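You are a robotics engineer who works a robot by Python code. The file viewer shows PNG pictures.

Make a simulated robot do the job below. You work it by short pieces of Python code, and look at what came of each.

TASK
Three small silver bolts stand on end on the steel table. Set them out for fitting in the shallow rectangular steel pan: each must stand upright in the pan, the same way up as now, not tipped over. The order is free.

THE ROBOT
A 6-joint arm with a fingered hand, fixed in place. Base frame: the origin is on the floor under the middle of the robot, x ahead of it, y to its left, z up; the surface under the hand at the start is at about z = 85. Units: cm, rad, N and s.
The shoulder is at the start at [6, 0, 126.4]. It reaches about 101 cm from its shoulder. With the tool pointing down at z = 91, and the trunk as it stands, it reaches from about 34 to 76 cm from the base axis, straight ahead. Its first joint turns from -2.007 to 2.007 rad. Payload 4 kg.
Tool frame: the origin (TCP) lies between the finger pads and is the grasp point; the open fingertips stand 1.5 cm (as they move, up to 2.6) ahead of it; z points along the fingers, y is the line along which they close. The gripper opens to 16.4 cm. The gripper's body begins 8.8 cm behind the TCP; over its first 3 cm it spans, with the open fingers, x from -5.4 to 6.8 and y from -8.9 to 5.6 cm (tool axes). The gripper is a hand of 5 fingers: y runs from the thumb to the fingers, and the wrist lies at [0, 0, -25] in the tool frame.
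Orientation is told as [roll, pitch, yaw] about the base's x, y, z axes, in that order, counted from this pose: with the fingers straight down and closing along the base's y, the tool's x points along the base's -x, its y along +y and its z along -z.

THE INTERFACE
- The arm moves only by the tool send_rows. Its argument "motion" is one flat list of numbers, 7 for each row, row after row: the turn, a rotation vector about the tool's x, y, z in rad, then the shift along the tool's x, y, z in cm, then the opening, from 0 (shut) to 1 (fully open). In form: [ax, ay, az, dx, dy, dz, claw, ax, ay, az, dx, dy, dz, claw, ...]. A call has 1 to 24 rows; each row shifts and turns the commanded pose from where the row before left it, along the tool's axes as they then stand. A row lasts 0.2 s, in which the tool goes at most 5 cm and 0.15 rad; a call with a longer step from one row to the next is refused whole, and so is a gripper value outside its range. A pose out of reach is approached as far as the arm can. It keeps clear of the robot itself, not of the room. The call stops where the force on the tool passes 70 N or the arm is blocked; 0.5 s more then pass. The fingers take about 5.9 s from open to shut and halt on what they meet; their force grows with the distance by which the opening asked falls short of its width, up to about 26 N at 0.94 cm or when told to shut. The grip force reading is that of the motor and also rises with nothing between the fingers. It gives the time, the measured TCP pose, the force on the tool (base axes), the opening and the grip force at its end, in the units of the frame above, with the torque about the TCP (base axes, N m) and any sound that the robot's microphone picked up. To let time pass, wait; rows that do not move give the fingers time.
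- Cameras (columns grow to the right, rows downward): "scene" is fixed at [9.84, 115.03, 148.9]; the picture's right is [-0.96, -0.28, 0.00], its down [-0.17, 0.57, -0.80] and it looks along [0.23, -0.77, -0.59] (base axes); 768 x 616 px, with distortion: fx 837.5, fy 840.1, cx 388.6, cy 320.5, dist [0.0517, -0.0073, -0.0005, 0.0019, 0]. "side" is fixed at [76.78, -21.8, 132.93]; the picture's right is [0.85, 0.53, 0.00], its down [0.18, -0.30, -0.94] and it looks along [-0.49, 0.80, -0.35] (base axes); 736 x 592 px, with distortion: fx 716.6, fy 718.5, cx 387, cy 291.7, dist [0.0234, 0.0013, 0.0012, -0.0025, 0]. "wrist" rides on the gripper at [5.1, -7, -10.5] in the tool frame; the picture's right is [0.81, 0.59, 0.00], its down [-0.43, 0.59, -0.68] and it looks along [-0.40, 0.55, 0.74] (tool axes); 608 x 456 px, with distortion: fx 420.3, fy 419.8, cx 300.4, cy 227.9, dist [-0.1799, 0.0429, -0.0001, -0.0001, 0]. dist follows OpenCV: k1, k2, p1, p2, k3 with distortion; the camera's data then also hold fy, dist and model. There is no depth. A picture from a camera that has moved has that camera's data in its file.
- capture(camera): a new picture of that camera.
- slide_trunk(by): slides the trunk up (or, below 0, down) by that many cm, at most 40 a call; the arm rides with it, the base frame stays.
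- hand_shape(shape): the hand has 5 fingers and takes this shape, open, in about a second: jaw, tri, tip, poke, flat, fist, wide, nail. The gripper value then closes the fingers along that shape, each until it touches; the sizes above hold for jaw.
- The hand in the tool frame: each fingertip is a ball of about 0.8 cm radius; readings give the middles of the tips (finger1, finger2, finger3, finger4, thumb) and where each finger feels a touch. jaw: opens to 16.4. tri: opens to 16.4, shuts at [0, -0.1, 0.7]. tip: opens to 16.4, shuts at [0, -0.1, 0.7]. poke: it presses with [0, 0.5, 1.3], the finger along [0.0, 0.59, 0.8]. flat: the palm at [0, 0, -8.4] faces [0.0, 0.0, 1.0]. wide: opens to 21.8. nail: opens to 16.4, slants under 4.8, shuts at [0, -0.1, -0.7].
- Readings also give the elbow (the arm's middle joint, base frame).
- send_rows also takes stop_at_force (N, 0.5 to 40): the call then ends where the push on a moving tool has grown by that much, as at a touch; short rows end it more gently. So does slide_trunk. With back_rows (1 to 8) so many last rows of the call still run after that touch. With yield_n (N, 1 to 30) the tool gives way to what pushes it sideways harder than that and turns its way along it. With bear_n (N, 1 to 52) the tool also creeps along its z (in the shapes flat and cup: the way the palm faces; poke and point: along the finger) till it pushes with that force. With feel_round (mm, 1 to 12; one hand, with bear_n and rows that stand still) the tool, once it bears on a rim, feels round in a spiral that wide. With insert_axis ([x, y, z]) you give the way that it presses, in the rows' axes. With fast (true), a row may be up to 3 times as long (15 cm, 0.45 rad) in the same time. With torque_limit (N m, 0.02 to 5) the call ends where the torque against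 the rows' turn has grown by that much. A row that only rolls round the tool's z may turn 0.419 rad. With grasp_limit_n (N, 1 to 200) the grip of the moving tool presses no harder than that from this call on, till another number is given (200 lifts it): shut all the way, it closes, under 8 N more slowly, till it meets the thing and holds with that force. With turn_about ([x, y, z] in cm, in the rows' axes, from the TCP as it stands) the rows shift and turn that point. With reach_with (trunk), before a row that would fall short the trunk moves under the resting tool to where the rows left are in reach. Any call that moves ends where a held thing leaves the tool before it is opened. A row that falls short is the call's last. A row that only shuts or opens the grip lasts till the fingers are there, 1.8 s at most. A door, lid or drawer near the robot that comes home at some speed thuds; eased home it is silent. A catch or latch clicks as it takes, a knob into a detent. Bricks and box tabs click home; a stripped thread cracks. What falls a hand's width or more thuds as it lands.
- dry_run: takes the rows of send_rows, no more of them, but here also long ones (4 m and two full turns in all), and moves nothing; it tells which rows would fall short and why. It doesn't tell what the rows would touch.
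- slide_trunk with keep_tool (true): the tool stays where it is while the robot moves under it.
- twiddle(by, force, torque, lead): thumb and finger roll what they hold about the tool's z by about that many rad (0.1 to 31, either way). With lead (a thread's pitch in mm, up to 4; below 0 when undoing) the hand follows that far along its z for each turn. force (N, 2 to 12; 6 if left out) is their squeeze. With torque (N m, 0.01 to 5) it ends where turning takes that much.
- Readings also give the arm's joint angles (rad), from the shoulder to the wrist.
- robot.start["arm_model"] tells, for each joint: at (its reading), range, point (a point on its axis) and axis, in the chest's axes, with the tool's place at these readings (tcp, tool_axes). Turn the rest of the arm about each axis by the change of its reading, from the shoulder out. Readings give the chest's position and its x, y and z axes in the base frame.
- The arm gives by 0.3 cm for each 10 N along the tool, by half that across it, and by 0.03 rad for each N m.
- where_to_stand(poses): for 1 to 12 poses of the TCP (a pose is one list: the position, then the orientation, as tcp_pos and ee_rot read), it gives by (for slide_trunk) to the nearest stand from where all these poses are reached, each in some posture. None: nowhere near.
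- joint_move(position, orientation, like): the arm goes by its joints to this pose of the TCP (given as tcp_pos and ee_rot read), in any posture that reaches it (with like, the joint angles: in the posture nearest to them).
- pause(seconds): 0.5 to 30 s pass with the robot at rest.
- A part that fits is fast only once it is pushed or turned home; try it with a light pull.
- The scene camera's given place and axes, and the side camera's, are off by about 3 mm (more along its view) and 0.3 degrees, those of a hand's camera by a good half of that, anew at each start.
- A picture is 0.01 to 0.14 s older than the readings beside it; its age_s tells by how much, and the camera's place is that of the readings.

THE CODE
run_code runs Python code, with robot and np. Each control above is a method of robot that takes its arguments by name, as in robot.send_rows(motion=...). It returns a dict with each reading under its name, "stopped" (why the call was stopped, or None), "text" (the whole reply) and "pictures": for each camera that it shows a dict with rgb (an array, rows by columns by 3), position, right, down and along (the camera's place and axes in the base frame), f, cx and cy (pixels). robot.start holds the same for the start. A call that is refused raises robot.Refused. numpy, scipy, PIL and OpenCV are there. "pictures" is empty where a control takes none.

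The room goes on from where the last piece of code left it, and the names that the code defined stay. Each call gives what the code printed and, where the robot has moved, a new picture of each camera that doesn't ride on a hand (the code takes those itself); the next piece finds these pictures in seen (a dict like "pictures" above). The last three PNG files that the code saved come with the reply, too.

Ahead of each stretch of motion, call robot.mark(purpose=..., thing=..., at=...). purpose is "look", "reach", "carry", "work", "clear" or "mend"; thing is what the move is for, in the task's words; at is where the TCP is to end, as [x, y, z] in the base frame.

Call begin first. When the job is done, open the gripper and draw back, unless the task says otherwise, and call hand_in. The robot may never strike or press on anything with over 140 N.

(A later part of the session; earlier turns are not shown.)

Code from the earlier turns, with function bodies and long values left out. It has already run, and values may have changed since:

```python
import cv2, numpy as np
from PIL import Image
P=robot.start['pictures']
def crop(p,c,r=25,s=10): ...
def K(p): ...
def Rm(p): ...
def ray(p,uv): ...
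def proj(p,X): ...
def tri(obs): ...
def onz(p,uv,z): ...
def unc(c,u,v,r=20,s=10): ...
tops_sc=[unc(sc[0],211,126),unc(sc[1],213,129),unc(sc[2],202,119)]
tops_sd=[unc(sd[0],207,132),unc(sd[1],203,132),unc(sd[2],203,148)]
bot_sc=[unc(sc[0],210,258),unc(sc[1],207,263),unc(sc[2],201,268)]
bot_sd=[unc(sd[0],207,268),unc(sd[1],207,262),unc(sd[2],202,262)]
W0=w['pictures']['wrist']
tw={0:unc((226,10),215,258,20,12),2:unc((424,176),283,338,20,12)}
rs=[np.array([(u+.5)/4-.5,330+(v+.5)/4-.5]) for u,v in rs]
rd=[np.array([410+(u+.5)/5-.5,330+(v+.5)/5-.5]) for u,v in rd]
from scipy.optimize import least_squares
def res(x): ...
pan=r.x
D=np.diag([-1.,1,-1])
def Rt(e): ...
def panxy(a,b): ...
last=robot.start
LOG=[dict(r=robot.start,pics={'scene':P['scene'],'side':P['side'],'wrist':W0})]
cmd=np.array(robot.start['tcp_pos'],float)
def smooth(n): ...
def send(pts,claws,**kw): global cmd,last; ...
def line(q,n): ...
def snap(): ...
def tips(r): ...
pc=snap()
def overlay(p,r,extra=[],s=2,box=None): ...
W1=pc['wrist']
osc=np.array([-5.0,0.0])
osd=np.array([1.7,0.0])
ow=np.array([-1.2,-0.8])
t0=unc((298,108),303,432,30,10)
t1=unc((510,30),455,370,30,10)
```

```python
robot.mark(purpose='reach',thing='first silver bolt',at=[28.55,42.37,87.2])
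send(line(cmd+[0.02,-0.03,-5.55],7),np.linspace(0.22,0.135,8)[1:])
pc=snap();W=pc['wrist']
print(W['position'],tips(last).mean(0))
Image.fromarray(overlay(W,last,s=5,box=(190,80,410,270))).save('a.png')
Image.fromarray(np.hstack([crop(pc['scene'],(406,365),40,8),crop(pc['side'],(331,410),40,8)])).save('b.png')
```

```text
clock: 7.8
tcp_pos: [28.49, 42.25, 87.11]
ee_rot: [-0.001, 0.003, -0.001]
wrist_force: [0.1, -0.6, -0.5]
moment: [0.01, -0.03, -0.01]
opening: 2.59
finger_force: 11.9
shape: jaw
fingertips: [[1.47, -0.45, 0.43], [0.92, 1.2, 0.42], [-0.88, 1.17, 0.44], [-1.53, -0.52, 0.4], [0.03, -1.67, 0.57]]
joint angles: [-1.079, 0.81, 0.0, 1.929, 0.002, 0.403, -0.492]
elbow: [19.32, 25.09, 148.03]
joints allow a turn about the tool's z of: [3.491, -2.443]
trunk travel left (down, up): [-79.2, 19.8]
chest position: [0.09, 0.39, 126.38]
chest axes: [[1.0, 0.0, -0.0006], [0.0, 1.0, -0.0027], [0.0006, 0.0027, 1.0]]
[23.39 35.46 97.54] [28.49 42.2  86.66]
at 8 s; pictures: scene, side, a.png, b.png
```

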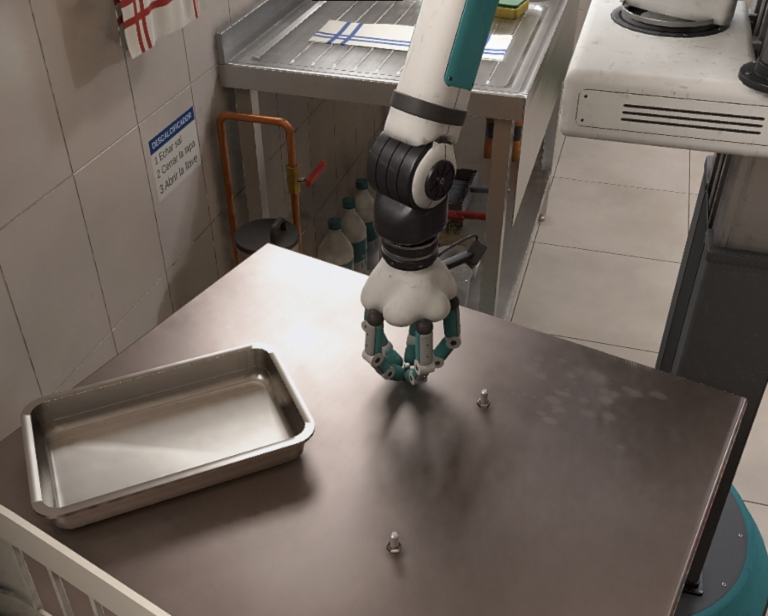

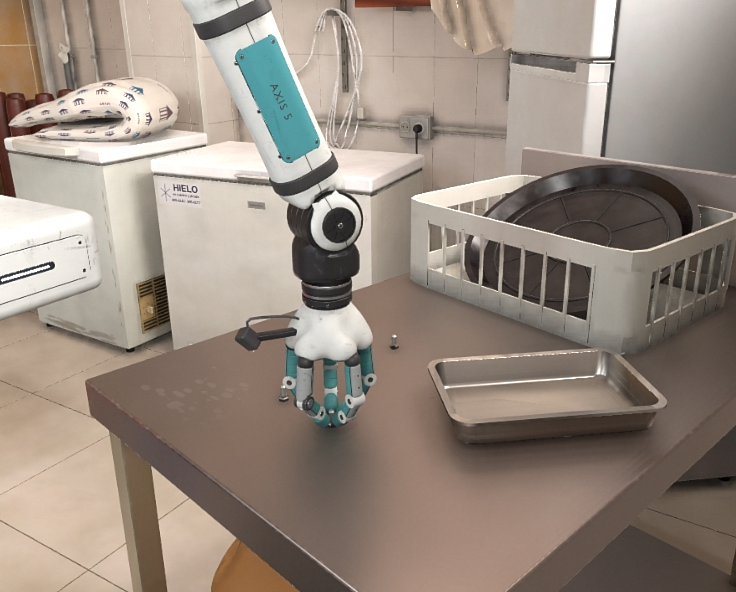

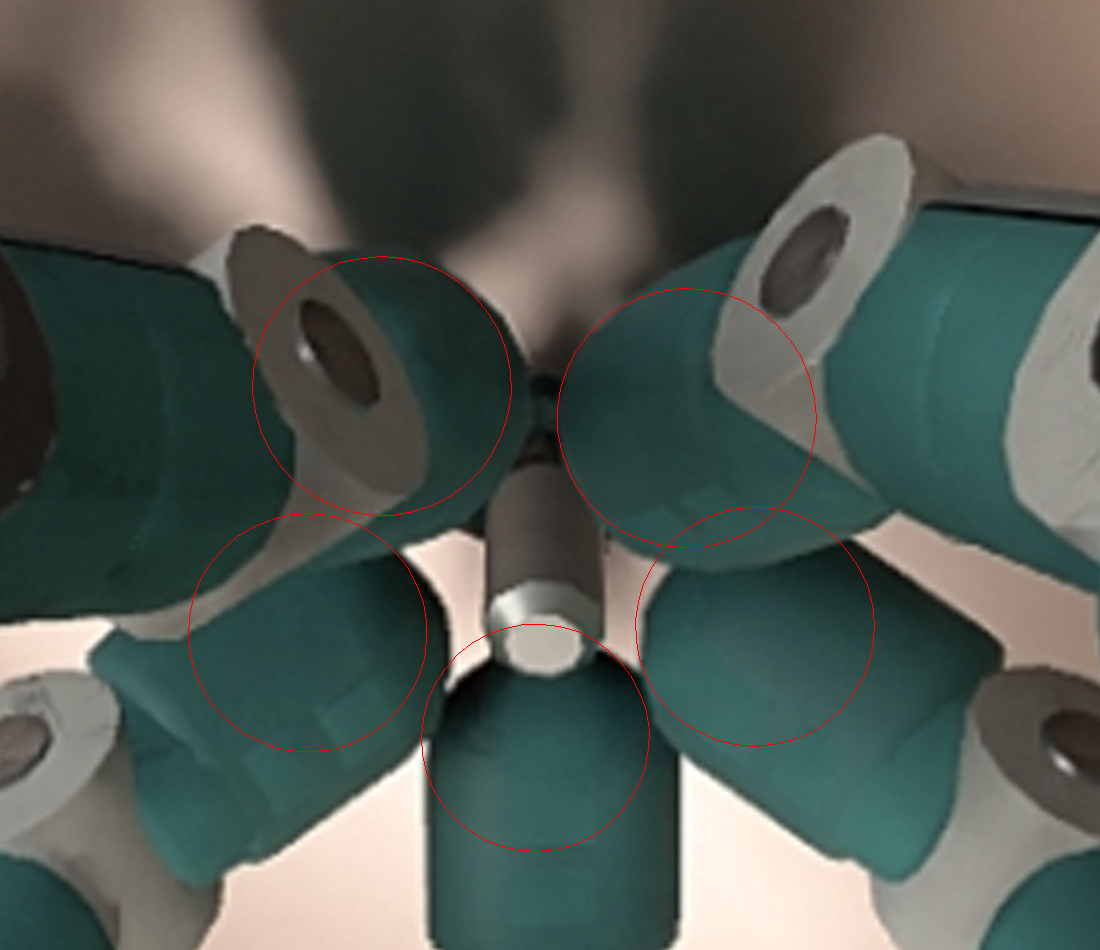

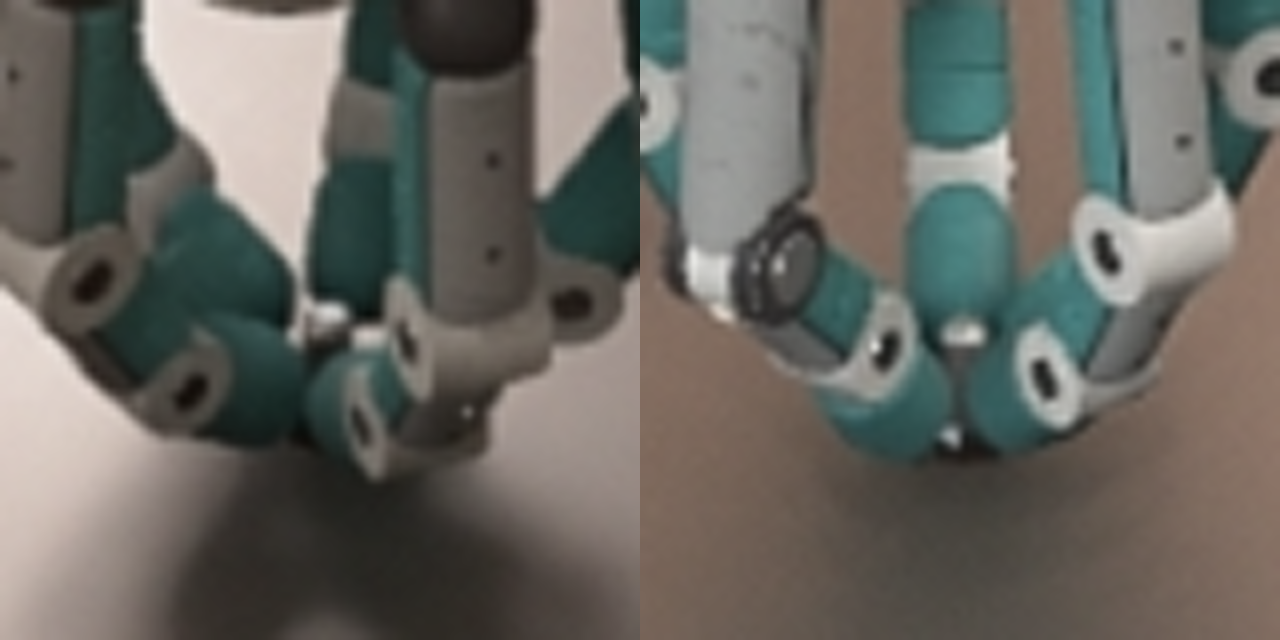

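```python
print({k:v for k,v in last.items() if k not in('pictures','text')})
r=robot.pause(seconds=0.5);print(r['text'])
```

```text
{'stopped': None, 'clock': 7.8, 'tcp_pos': [28.49, 42.25, 87.11], 'ee_rot': [-0.001, 0.003, -0.001], 'wrist_force': [0.1, -0.6, -0.5], 'moment': [0.01, -0.03, -0.01], 'opening': 2.59, 'finger_force': 11.9, 'shape': 'jaw', 'fingertips': [[1.47, -0.45, 0.43], [0.92, 1.2, 0.42], [-0.88, 1.17, 0.44], [-1.53, -0.52, 0.4], [0.03, -1.67, 0.57]], 'joint angles': [-1.079, 0.81, 0.0, 1.929, 0.002, 0.403, -0.492], 'elbow': [19.32, 25.09, 148.03], "joints allow a turn about the tool's z of": [3.491, -2.443], 'trunk travel left (down, up)': [-79.2, 19.8], 'chest position': [0.09, 0.39, 126.38], 'chest axes': [[1.0, 0.0, -0.0006], [0.0, 1.0, -0.0027], [0.0006, 0.0027, 1.0]]}
clock: 8.3
tcp_pos: [28.48, 42.26, 87.12]
ee_rot: [-0.001, 0.001, -0.001]
wrist_force: [-0.2, 0.0, 0.1]
mean force: [-0.01, 0.03, 0.0]
moment: [0.02, 0.02, 0.0]
opening: 2.39
finger_force: 0.0
shape: jaw
fingertips: [[1.06, -0.45, 0.26], [0.65, 0.97, 0.24], [-0.7, 0.94, 0.2], [-1.07, -0.41, 0.17], [-0.06, -1.4, 0.34]]
joint angles: [-1.08, 0.81, 0.0, 1.929, 0.002, 0.403, -0.492]
elbow: [19.32, 25.09, 148.03]
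trunk travel left (down, up): [-79.2, 19.8]
chest position: [0.09, 0.39, 126.38]
chest axes: [[1.0, 0.0, -0.0006], [0.0, 1.0, -0.0027], [0.0006, 0.0027, 1.0]]
at 8 s; pictures: scene, side
```

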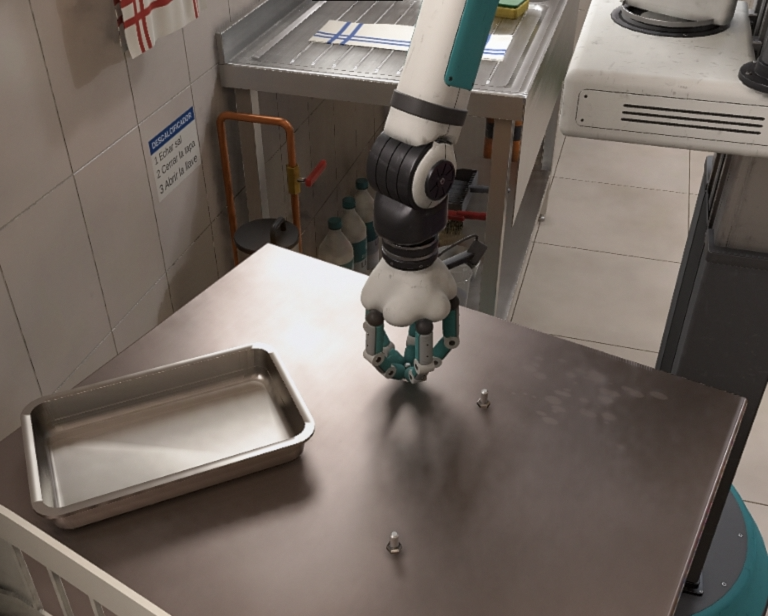

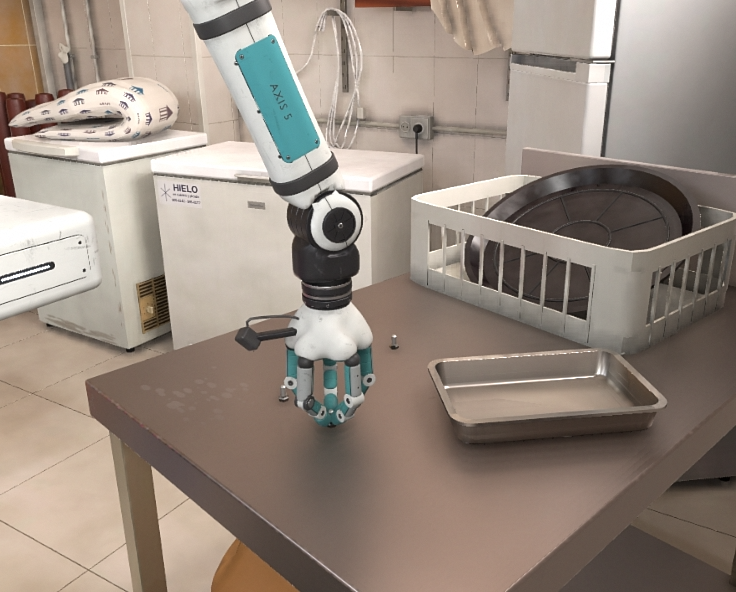

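```python
last=r
pc=snap();W=pc['wrist']
print(W['position'],tips(last).mean(0))
Image.fromarray(overlay(W,last,s=5,box=(190,80,410,270))).save('a.png')
Image.fromarray(np.hstack([crop(pc['scene'],(406,365),40,8),crop(pc['side'],(331,410),40,8)])).save('b.png')
Image.fromarray(np.hstack([LOG[-2]['pics']['wrist']['rgb'],W['rgb']])).save('c.png')
```

```text
[23.38 35.47 97.55] [28.5  42.19 86.88]
at 8 s; pictures: a.png, b.png, c.png
```

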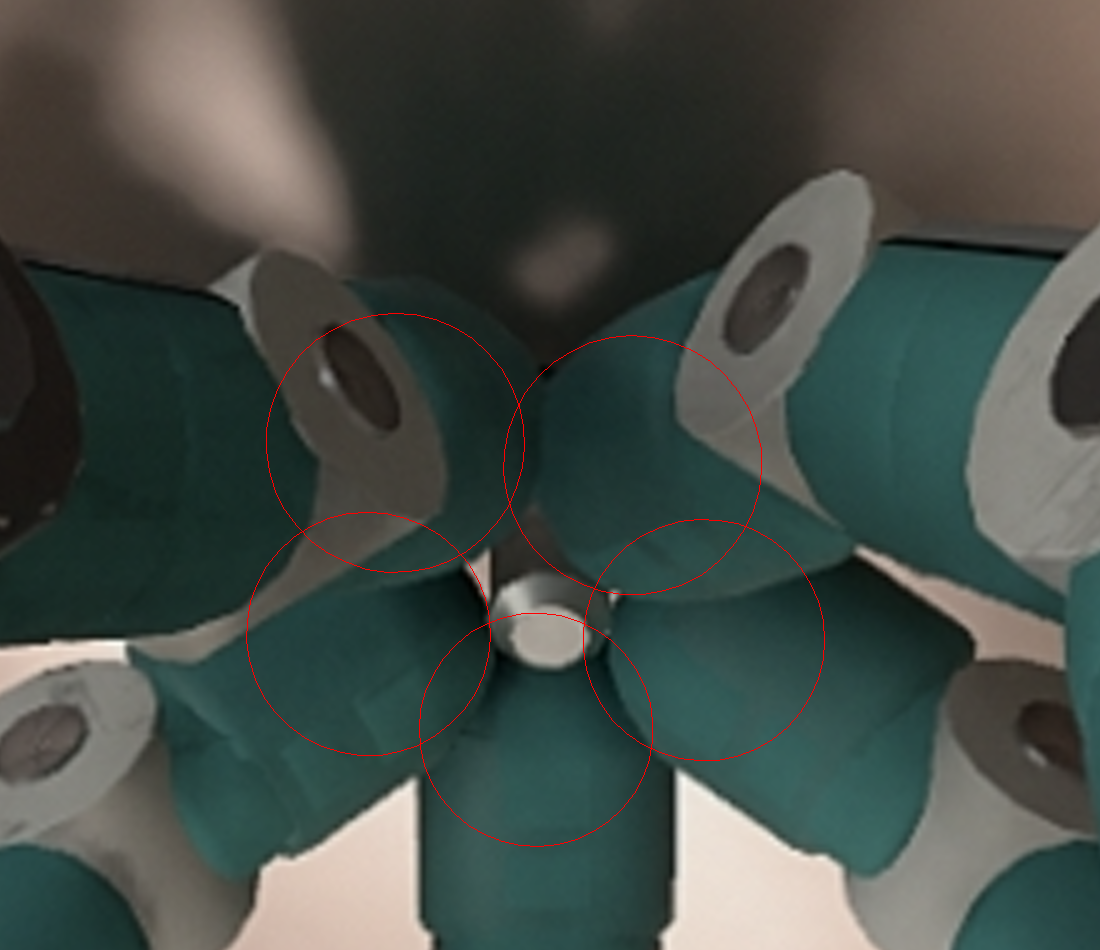

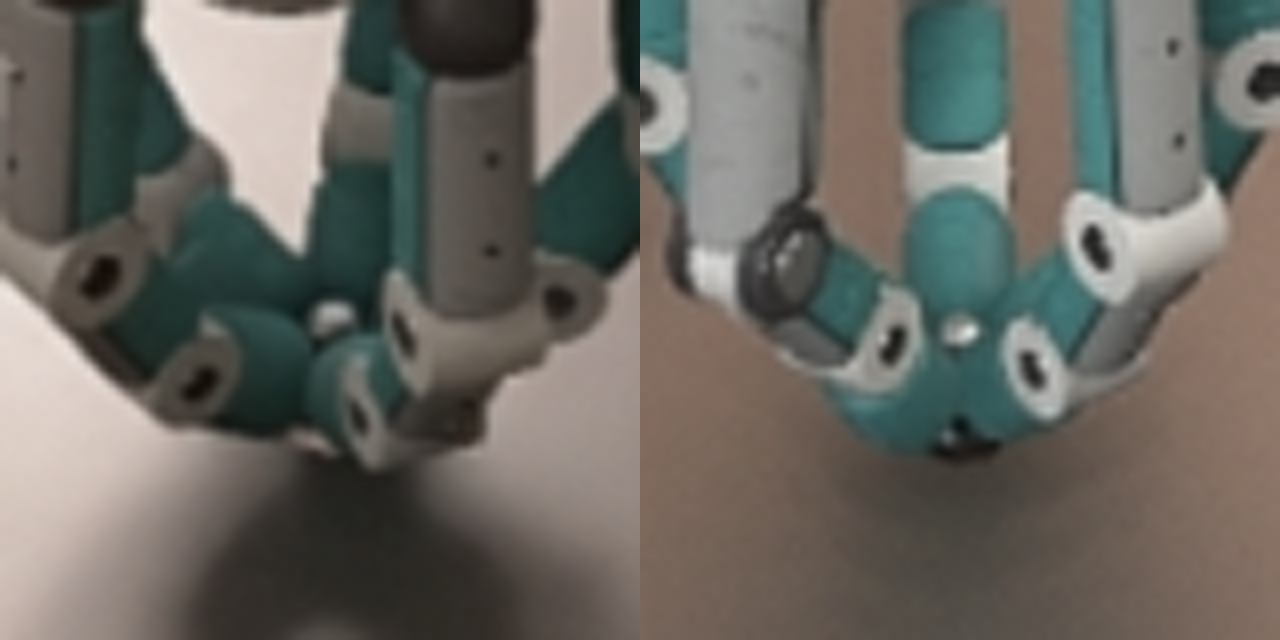

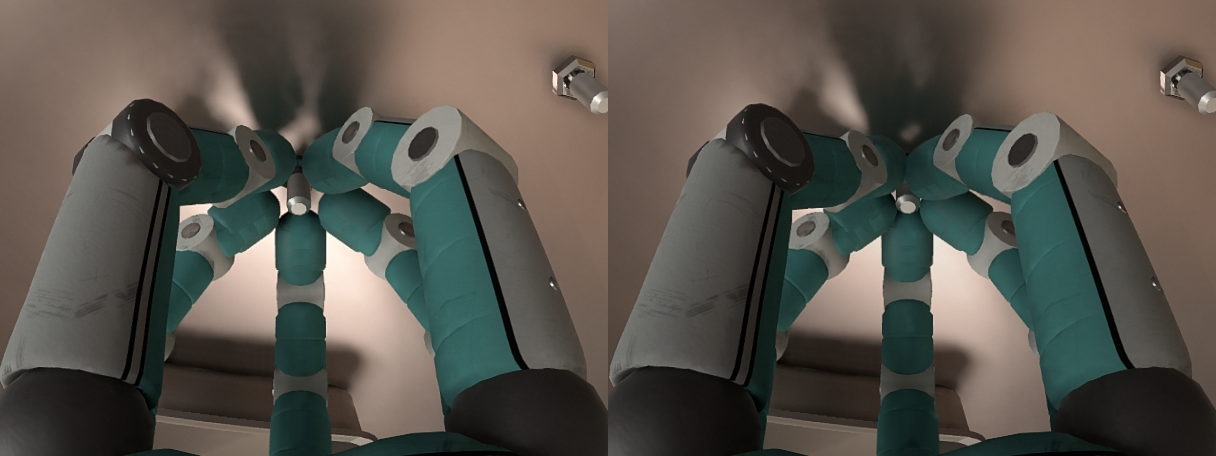

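```python
robot.mark(purpose='reach',thing='first silver bolt',at=[28.52,42.3,86.92])
q=cmd+[0.02,0.03,-0.2]
send([q,q,q,q,q],[0.135,0,0,0,0],grasp_limit_n=8)
pc=snap();W=pc['wrist']
print(W['position'],tips(last).mean(0))
Image.fromarray(overlay(W,last,s=5,box=(190,80,410,270))).save('a.png')
Image.fromarray(np.hstack([crop(pc['scene'],(406,365),40,8),crop(pc['side'],(331,410),40,8)])).save('b.png')
```

```text
clock: 10.7
tcp_pos: [28.42, 42.4, 86.93]
ee_rot: [-0.001, 0.001, -0.001]
wrist_force: [-0.7, -0.4, 2.6]
mean force: [-0.33, 0.05, 3.07]
moment: [0.01, 0.02, 0.0]
opening: 0.11
finger_force: 7.9
shape: jaw
fingertips: [[0.92, -0.29, 0.71], [0.57, 0.82, 0.66], [-0.58, 0.81, 0.72], [-0.87, -0.19, 0.62], [0.03, -0.89, 0.69]]
touch: [[0.45, -0.1, 0.78], [0.28, 0.41, 0.86], [-0.26, 0.29, 0.73], [-0.53, -0.12, 0.78], [-0.04, -0.4, 0.69]]
joint angles: [-1.08, 0.813, 0.0, 1.925, 0.002, 0.403, -0.492]
elbow: [19.06, 25.09, 147.95]
joints allow a turn about the tool's z of: [3.491, -2.443]
trunk travel left (down, up): [-79.2, 19.8]
chest position: [0.07, 0.38, 126.39]
chest axes: [[1.0, 0.0, -0.0005], [0.0, 1.0, -0.0026], [0.0005, 0.0026, 1.0]]
[23.57 35.48 97.45] [28.41 42.45 86.25]
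at 11 s; pictures: scene, side, a.png, b.png
```

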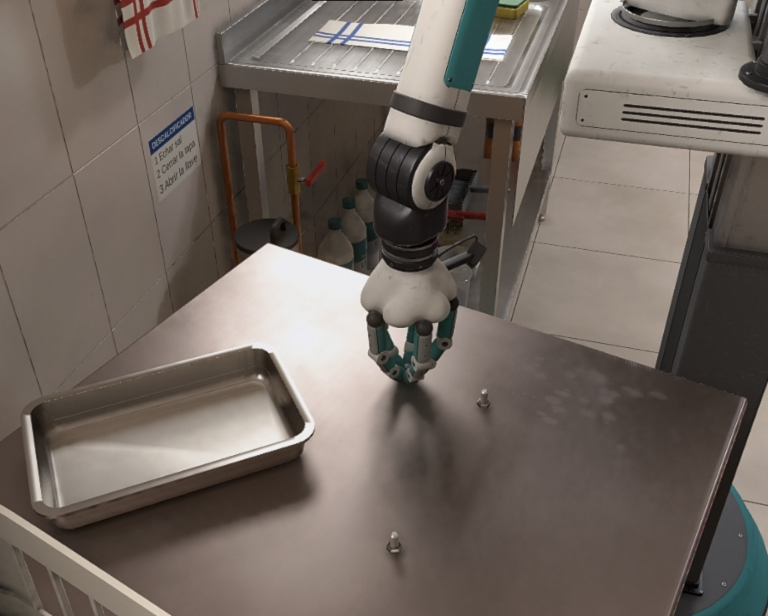

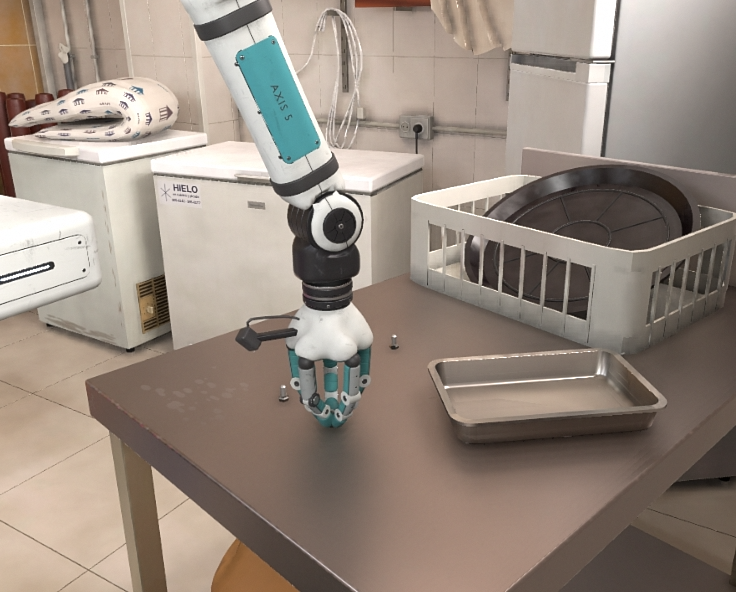

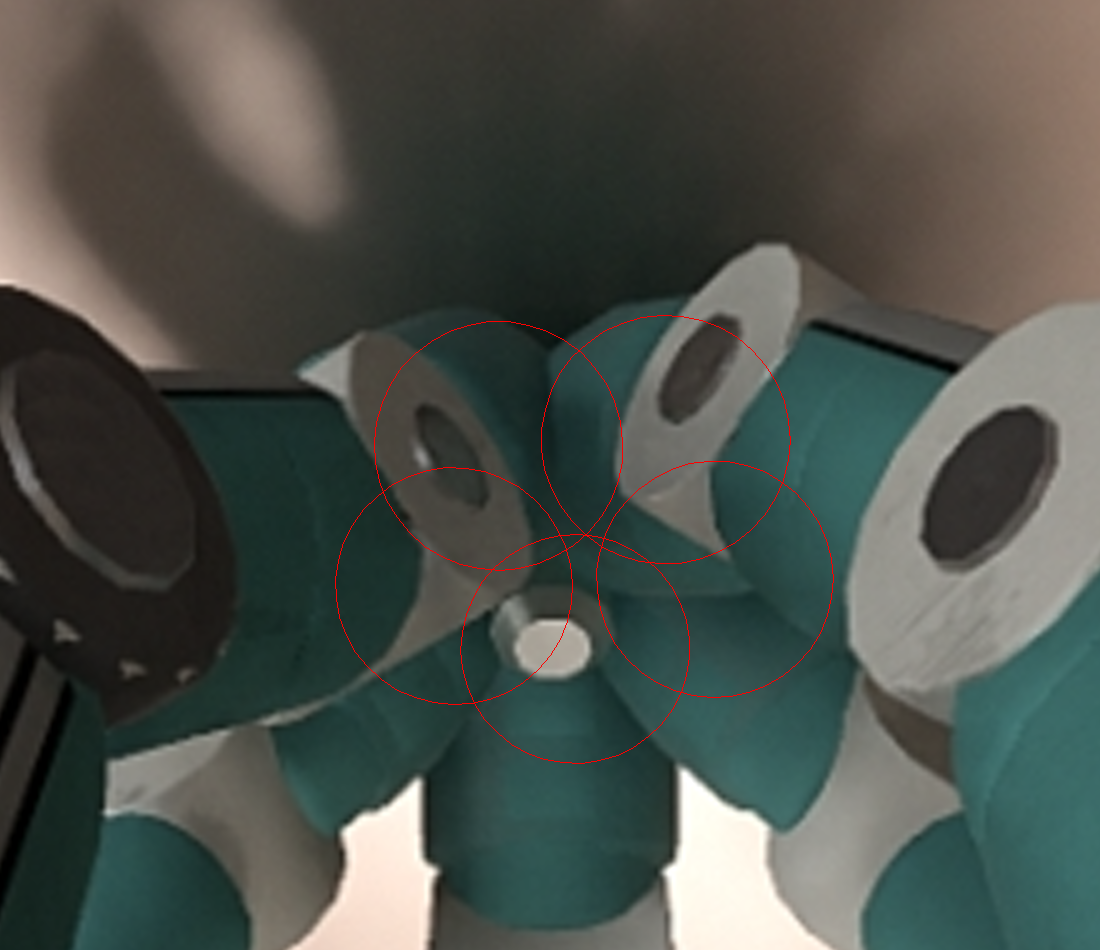

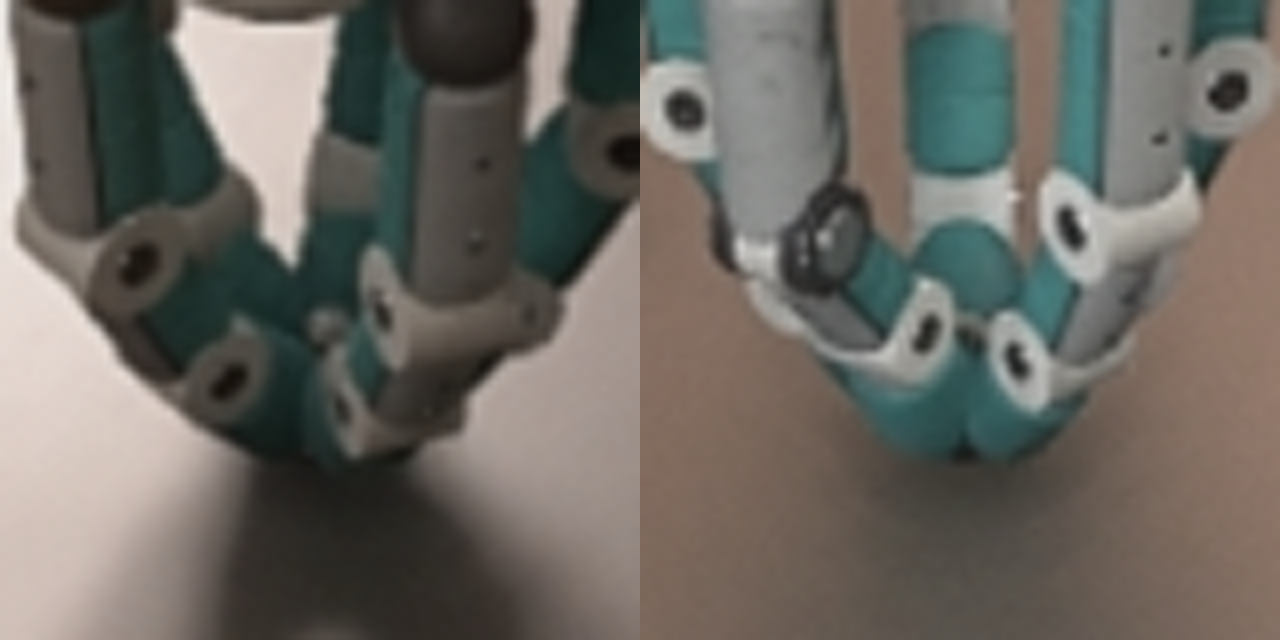

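```python
ims=[]
for L in (LOG[1],LOG[2],LOG[-1]):
    p=L['pics']['side'];T=np.array(L['r']['tcp_pos']);s=6
    im=cv2.resize(p['rgb'],None,fx=s,fy=s,interpolation=cv2.INTER_CUBIC).copy()
    for dvec in ([0.588,0.809,0],[-0.951,-0.309,0]):
        for rr in range(0,8):
            for zz in range(-2,6):
                u=(proj(p,T+rr*np.array(dvec)+[0,0,zz])[0]+osd+.5)*s
                cv2.circle(im,(int(u[0]),int(u[1])),3 if (rr%5==0 and zz==0) else 2,(255,0,0) if zz else (255,255,0),-1)
    c=(proj(p,T)[0]*s).astype(int)
    ims.append(im[c[1]-280:c[1]+120,c[0]-400:c[0]+400])
Image.fromarray(np.vstack(ims)).save('a.png')
rs0=rs;rd0=rd
rs=[u-osc for u in rs0];rd=[u-osd for u in rd0]
r_=least_squares(res,pan);print(r_.x,r_.fun);pan=r_.x
def rect(a,b,z):
    c=[(-a,-b),(a,-b),(a,b),(-a,b),(-a,-b)];o=[]
    for i in range(4):
        for t in np.linspace(0,1,15): o.append(np.r_[panxy(*(np.array(c[i])*(1-t)+np.array(c[i+1])*t)),z])
    return np.array(o)
def drawpan(p,off,s=3):
    im=cv2.resize(p['rgb'],None,fx=s,fy=s,interpolation=cv2.INTER_CUBIC).copy()
    for a,b,z,col in [(pan[3],pan[4],pan[5],(255,0,0)),(pan[3]-1,pan[4]-1,pan[5],(0,255,0)),(pan[3]-2.3,pan[4]-2.3,85.3,(0,0,255))]:
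        cv2.polylines(im,[np.round((proj(p,rect(a,b,z))+off+.5)*s).astype(np.int32)],False,col,1)
    return im
Image.fromarray(drawpan(W0,ow,4)[130*4:360*4,80*4:320*4]).save('b.png')
Image.fromarray(np.vstack([drawpan(P['scene'],osc)[330*3:550*3,0:340*3],drawpan(P['side'],osd)[330*3:460*3,380*3:720*3]])).save('c.png')
```

```text
[49.48 60.14  0.71 13.69  8.98 89.18] [ 0.03 -0.05 -0.08 -0.16 -0.18 -0.22 -0.18 -0.02 -0.14 -0.13 -0.07 -0.
 -0.03 -0.07  0.12  0.09  0.08  0.08 -0.01  0.03  0.07 -0.07  0.03  0.08
  0.23  0.26  0.18  0.15]
at 11 s; pictures: a.png, b.png, c.png
```

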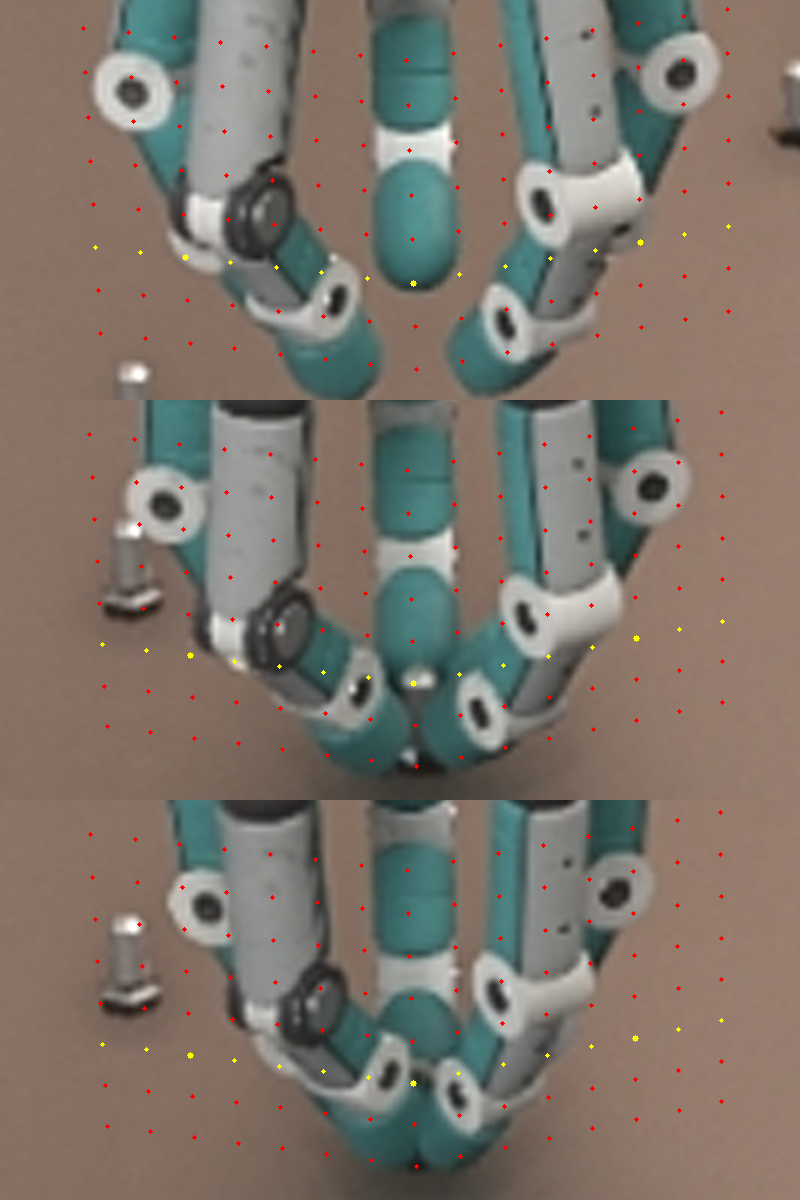

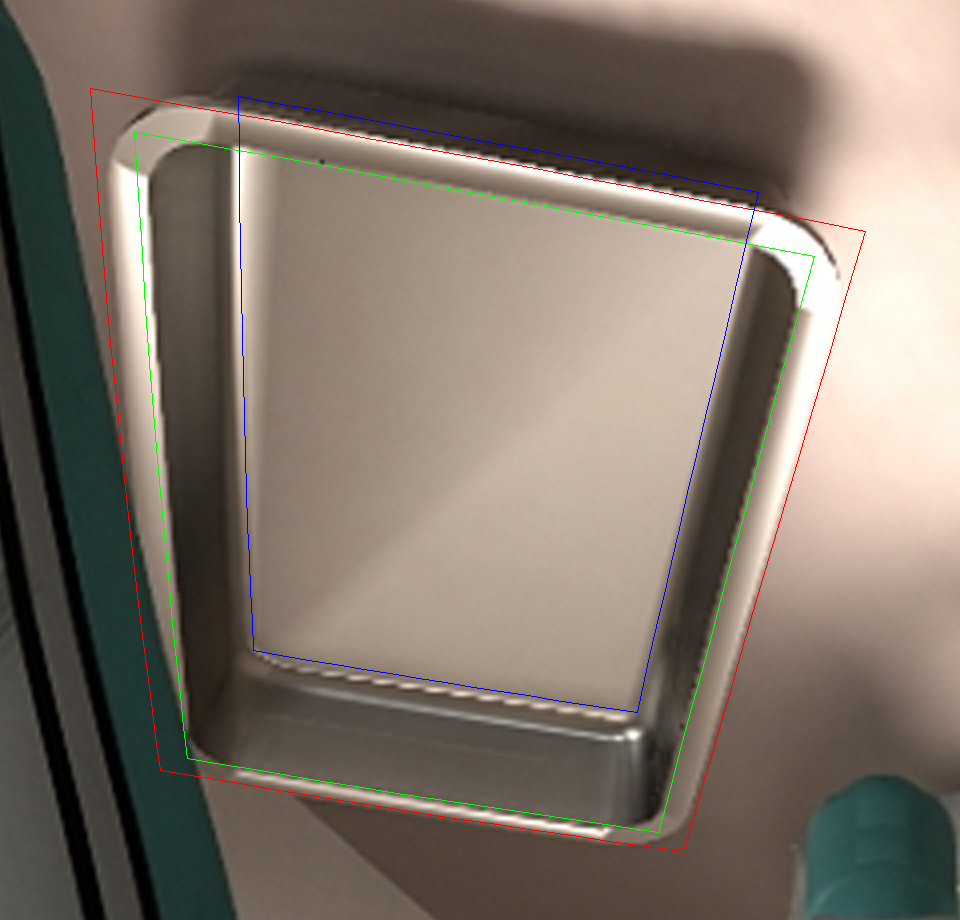

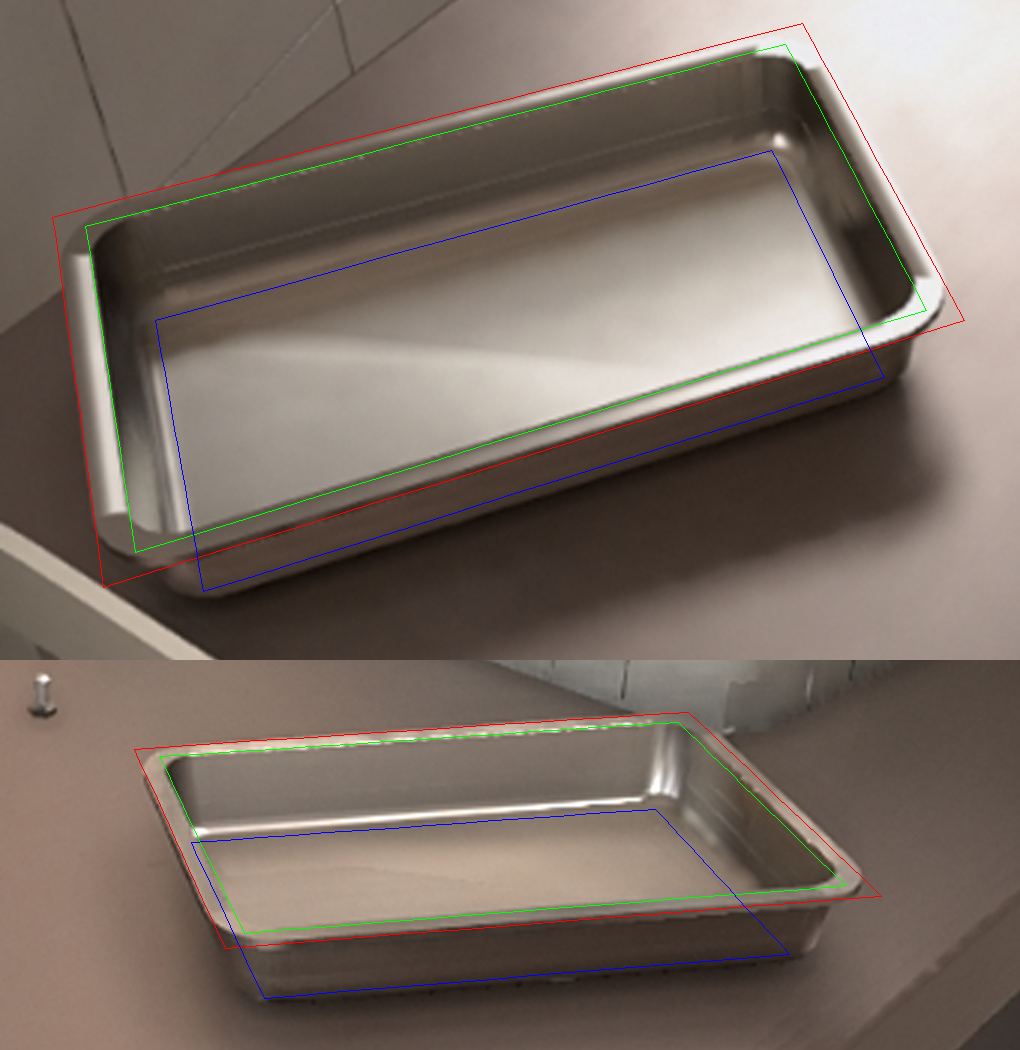

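```python
spots=[panxy(-6.2,-2.0),panxy(-1.2,-0.8),panxy(-5.8,1.8)];print(spots)
def arc(q,h0,h1,n):
    P0=cmd.copy();P3=np.array(q,float);P1=P0+[0,0,h0];P2=P3+[0,0,h1]
    return [(1-t)**3*P0+3*(1-t)**2*t*P1+3*(1-t)*t*t*P2+t**3*P3 for t in smooth(n)]
print(cmd)
OFF=np.array([0.2,0.08,-0.15])  # commanded minus true
def look():
    global pc
    pc=snap();W=pc['wrist'];T=np.array(last['tcp_pos'])
    print('cam-based tcp',W['position']-Rt(last['ee_rot'])@[5.1,-7,-10.5],'cmd',cmd)
    Image.fromarray(cv2.resize(W['rgb'],None,fx=2,fy=2,interpolation=cv2.INTER_CUBIC)).save('a.png')
    Image.fromarray(np.hstack([crop(pc['scene'],proj(pc['scene'],T)[0]+osc,60,6),crop(pc['side'],proj(pc['side'],T)[0]+osd,60,6)])).save('b.png')
robot.mark(purpose='carry',thing='first silver bolt',at=[*map(float,spots[0]),87.2])
send(arc(np.r_[spots[0],88.3]+OFF,10,9,18),0)
look()
```

```text
[array([46.05, 54.6 ]), array([49.08, 58.76]), array([43.9 , 57.75])]
[28.74 42.45 86.75]
clock: 14.8
tcp_pos: [46.14, 54.6, 88.25]
ee_rot: [-0.001, 0.003, -0.001]
wrist_force: [-0.5, -0.7, 0.1]
moment: [-0.02, 0.01, -0.02]
opening: 0.18
finger_force: 7.6
shape: jaw
fingertips: [[0.78, -0.24, 0.72], [0.5, 0.85, 0.75], [-0.58, 0.81, 0.72], [-0.98, -0.19, 0.74], [0.03, -0.89, 0.69]]
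touch: [[0.33, -0.13, 0.82], [0.2, 0.49, 0.69], [-0.35, 0.41, 0.84], [-0.5, -0.03, 0.92], [0.02, -0.4, 0.7]]
joint angles: [-0.935, 1.169, 0.0, 1.101, 0.0, 0.869, -0.635]
elbow: [26.0, 27.54, 136.71]
joints allow a turn about the tool's z of: [3.491, -2.269]
trunk travel left (down, up): [-79.2, 19.8]
chest position: [0.16, 0.48, 126.31]
chest axes: [[1.0, 0.0, -0.0013], [0.0, 1.0, -0.0031], [0.0013, 0.0031, 1.0]]
cam-based tcp [46.04 54.68 88.26] cmd [46.25 54.68 88.15]
at 15 s; pictures: scene, side, a.png, b.png
```

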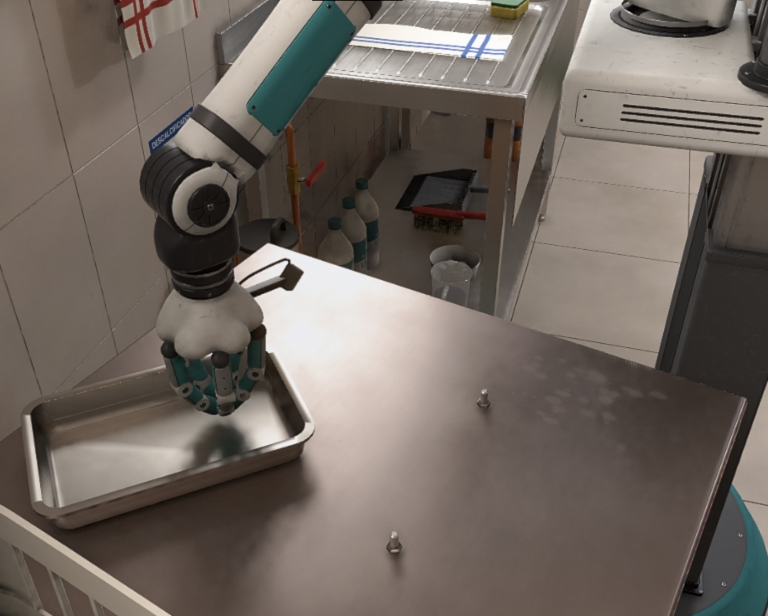

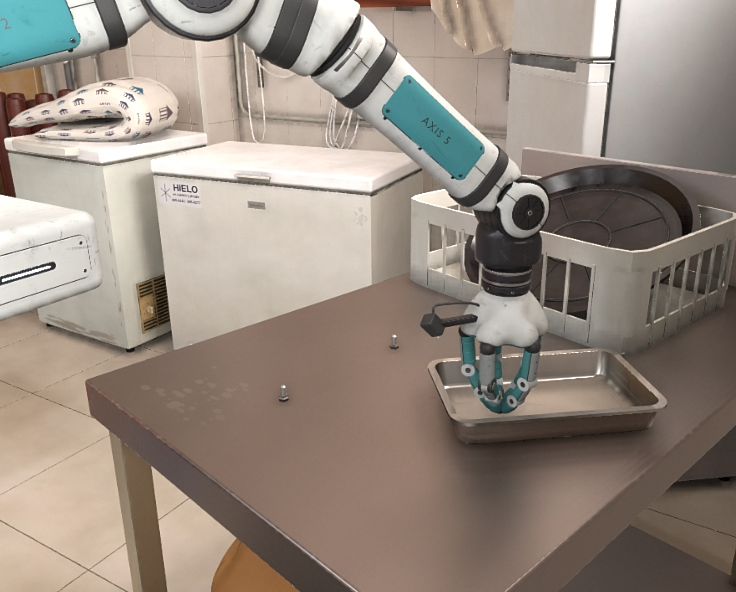

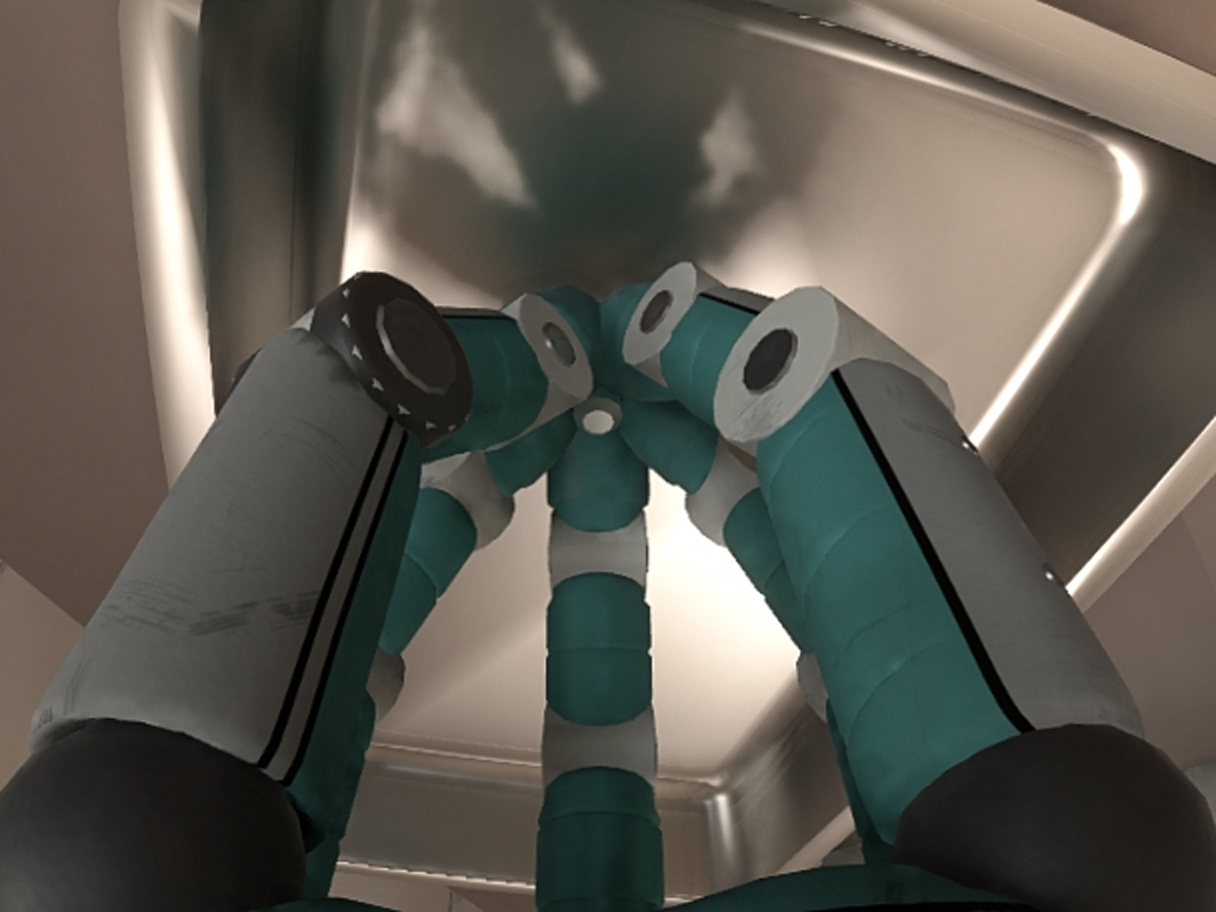

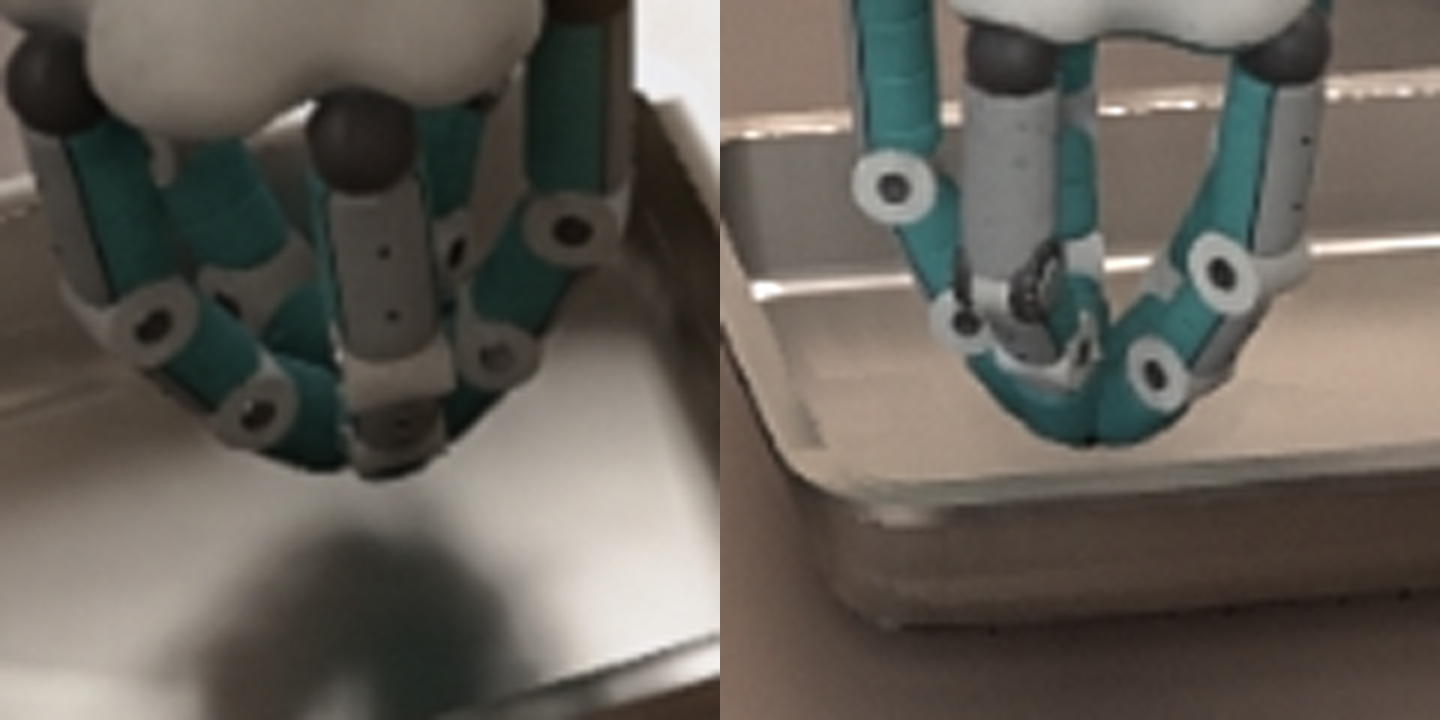

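```python
robot.mark(purpose='carry',thing='first silver bolt',at=[*map(float,spots[0]),87.1])
c0=cmd.copy()
send([cmd+[0,0,-0.1*(i+1)] for i in range(16)],0,stop_at_force=2.0)
print(last['stopped'])
look()
```

```text
clock: 17.2
tcp_pos: [46.06, 54.61, 87.48]
ee_rot: [-0.001, 0.003, -0.001]
wrist_force: [0.4, 0.1, 0.8]
moment: [0.01, 0.01, -0.01]
opening: 0.18
finger_force: 7.6
shape: jaw
fingertips: [[0.78, -0.24, 0.72], [0.5, 0.85, 0.75], [-0.58, 0.81, 0.72], [-0.98, -0.19, 0.74], [0.05, -0.88, 0.61]]
touch: [[0.31, -0.05, 0.75], [0.26, 0.41, 0.72], [-0.37, 0.46, 0.84], [-0.47, 0.09, 0.86], [0.05, -0.27, 0.6]]
joint angles: [-0.935, 1.187, 0.0, 1.091, 0.0, 0.862, -0.635]
elbow: [26.32, 27.47, 136.05]
joints allow a turn about the tool's z of: [3.491, -2.269]
trunk travel left (down, up): [-79.2, 19.8]
chest position: [0.15, 0.47, 126.32]
chest axes: [[1.0, 0.0, -0.0012], [0.0, 1.0, -0.003], [0.0012, 0.003, 1.0]]
stopped in row 10: the force on the tool changed by as much as was asked; the commanded pose now lies on the row's line, as far along as the tool got
stopped in row 10: the force on the tool changed by as much as was asked; the commanded pose now lies on the row's line, as far along as the tool got
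cam-based tcp [46.02 54.75 87.4 ] cmd [46.06 54.61 87.48]
at 17 s; pictures: scene, side, a.png, b.png
```

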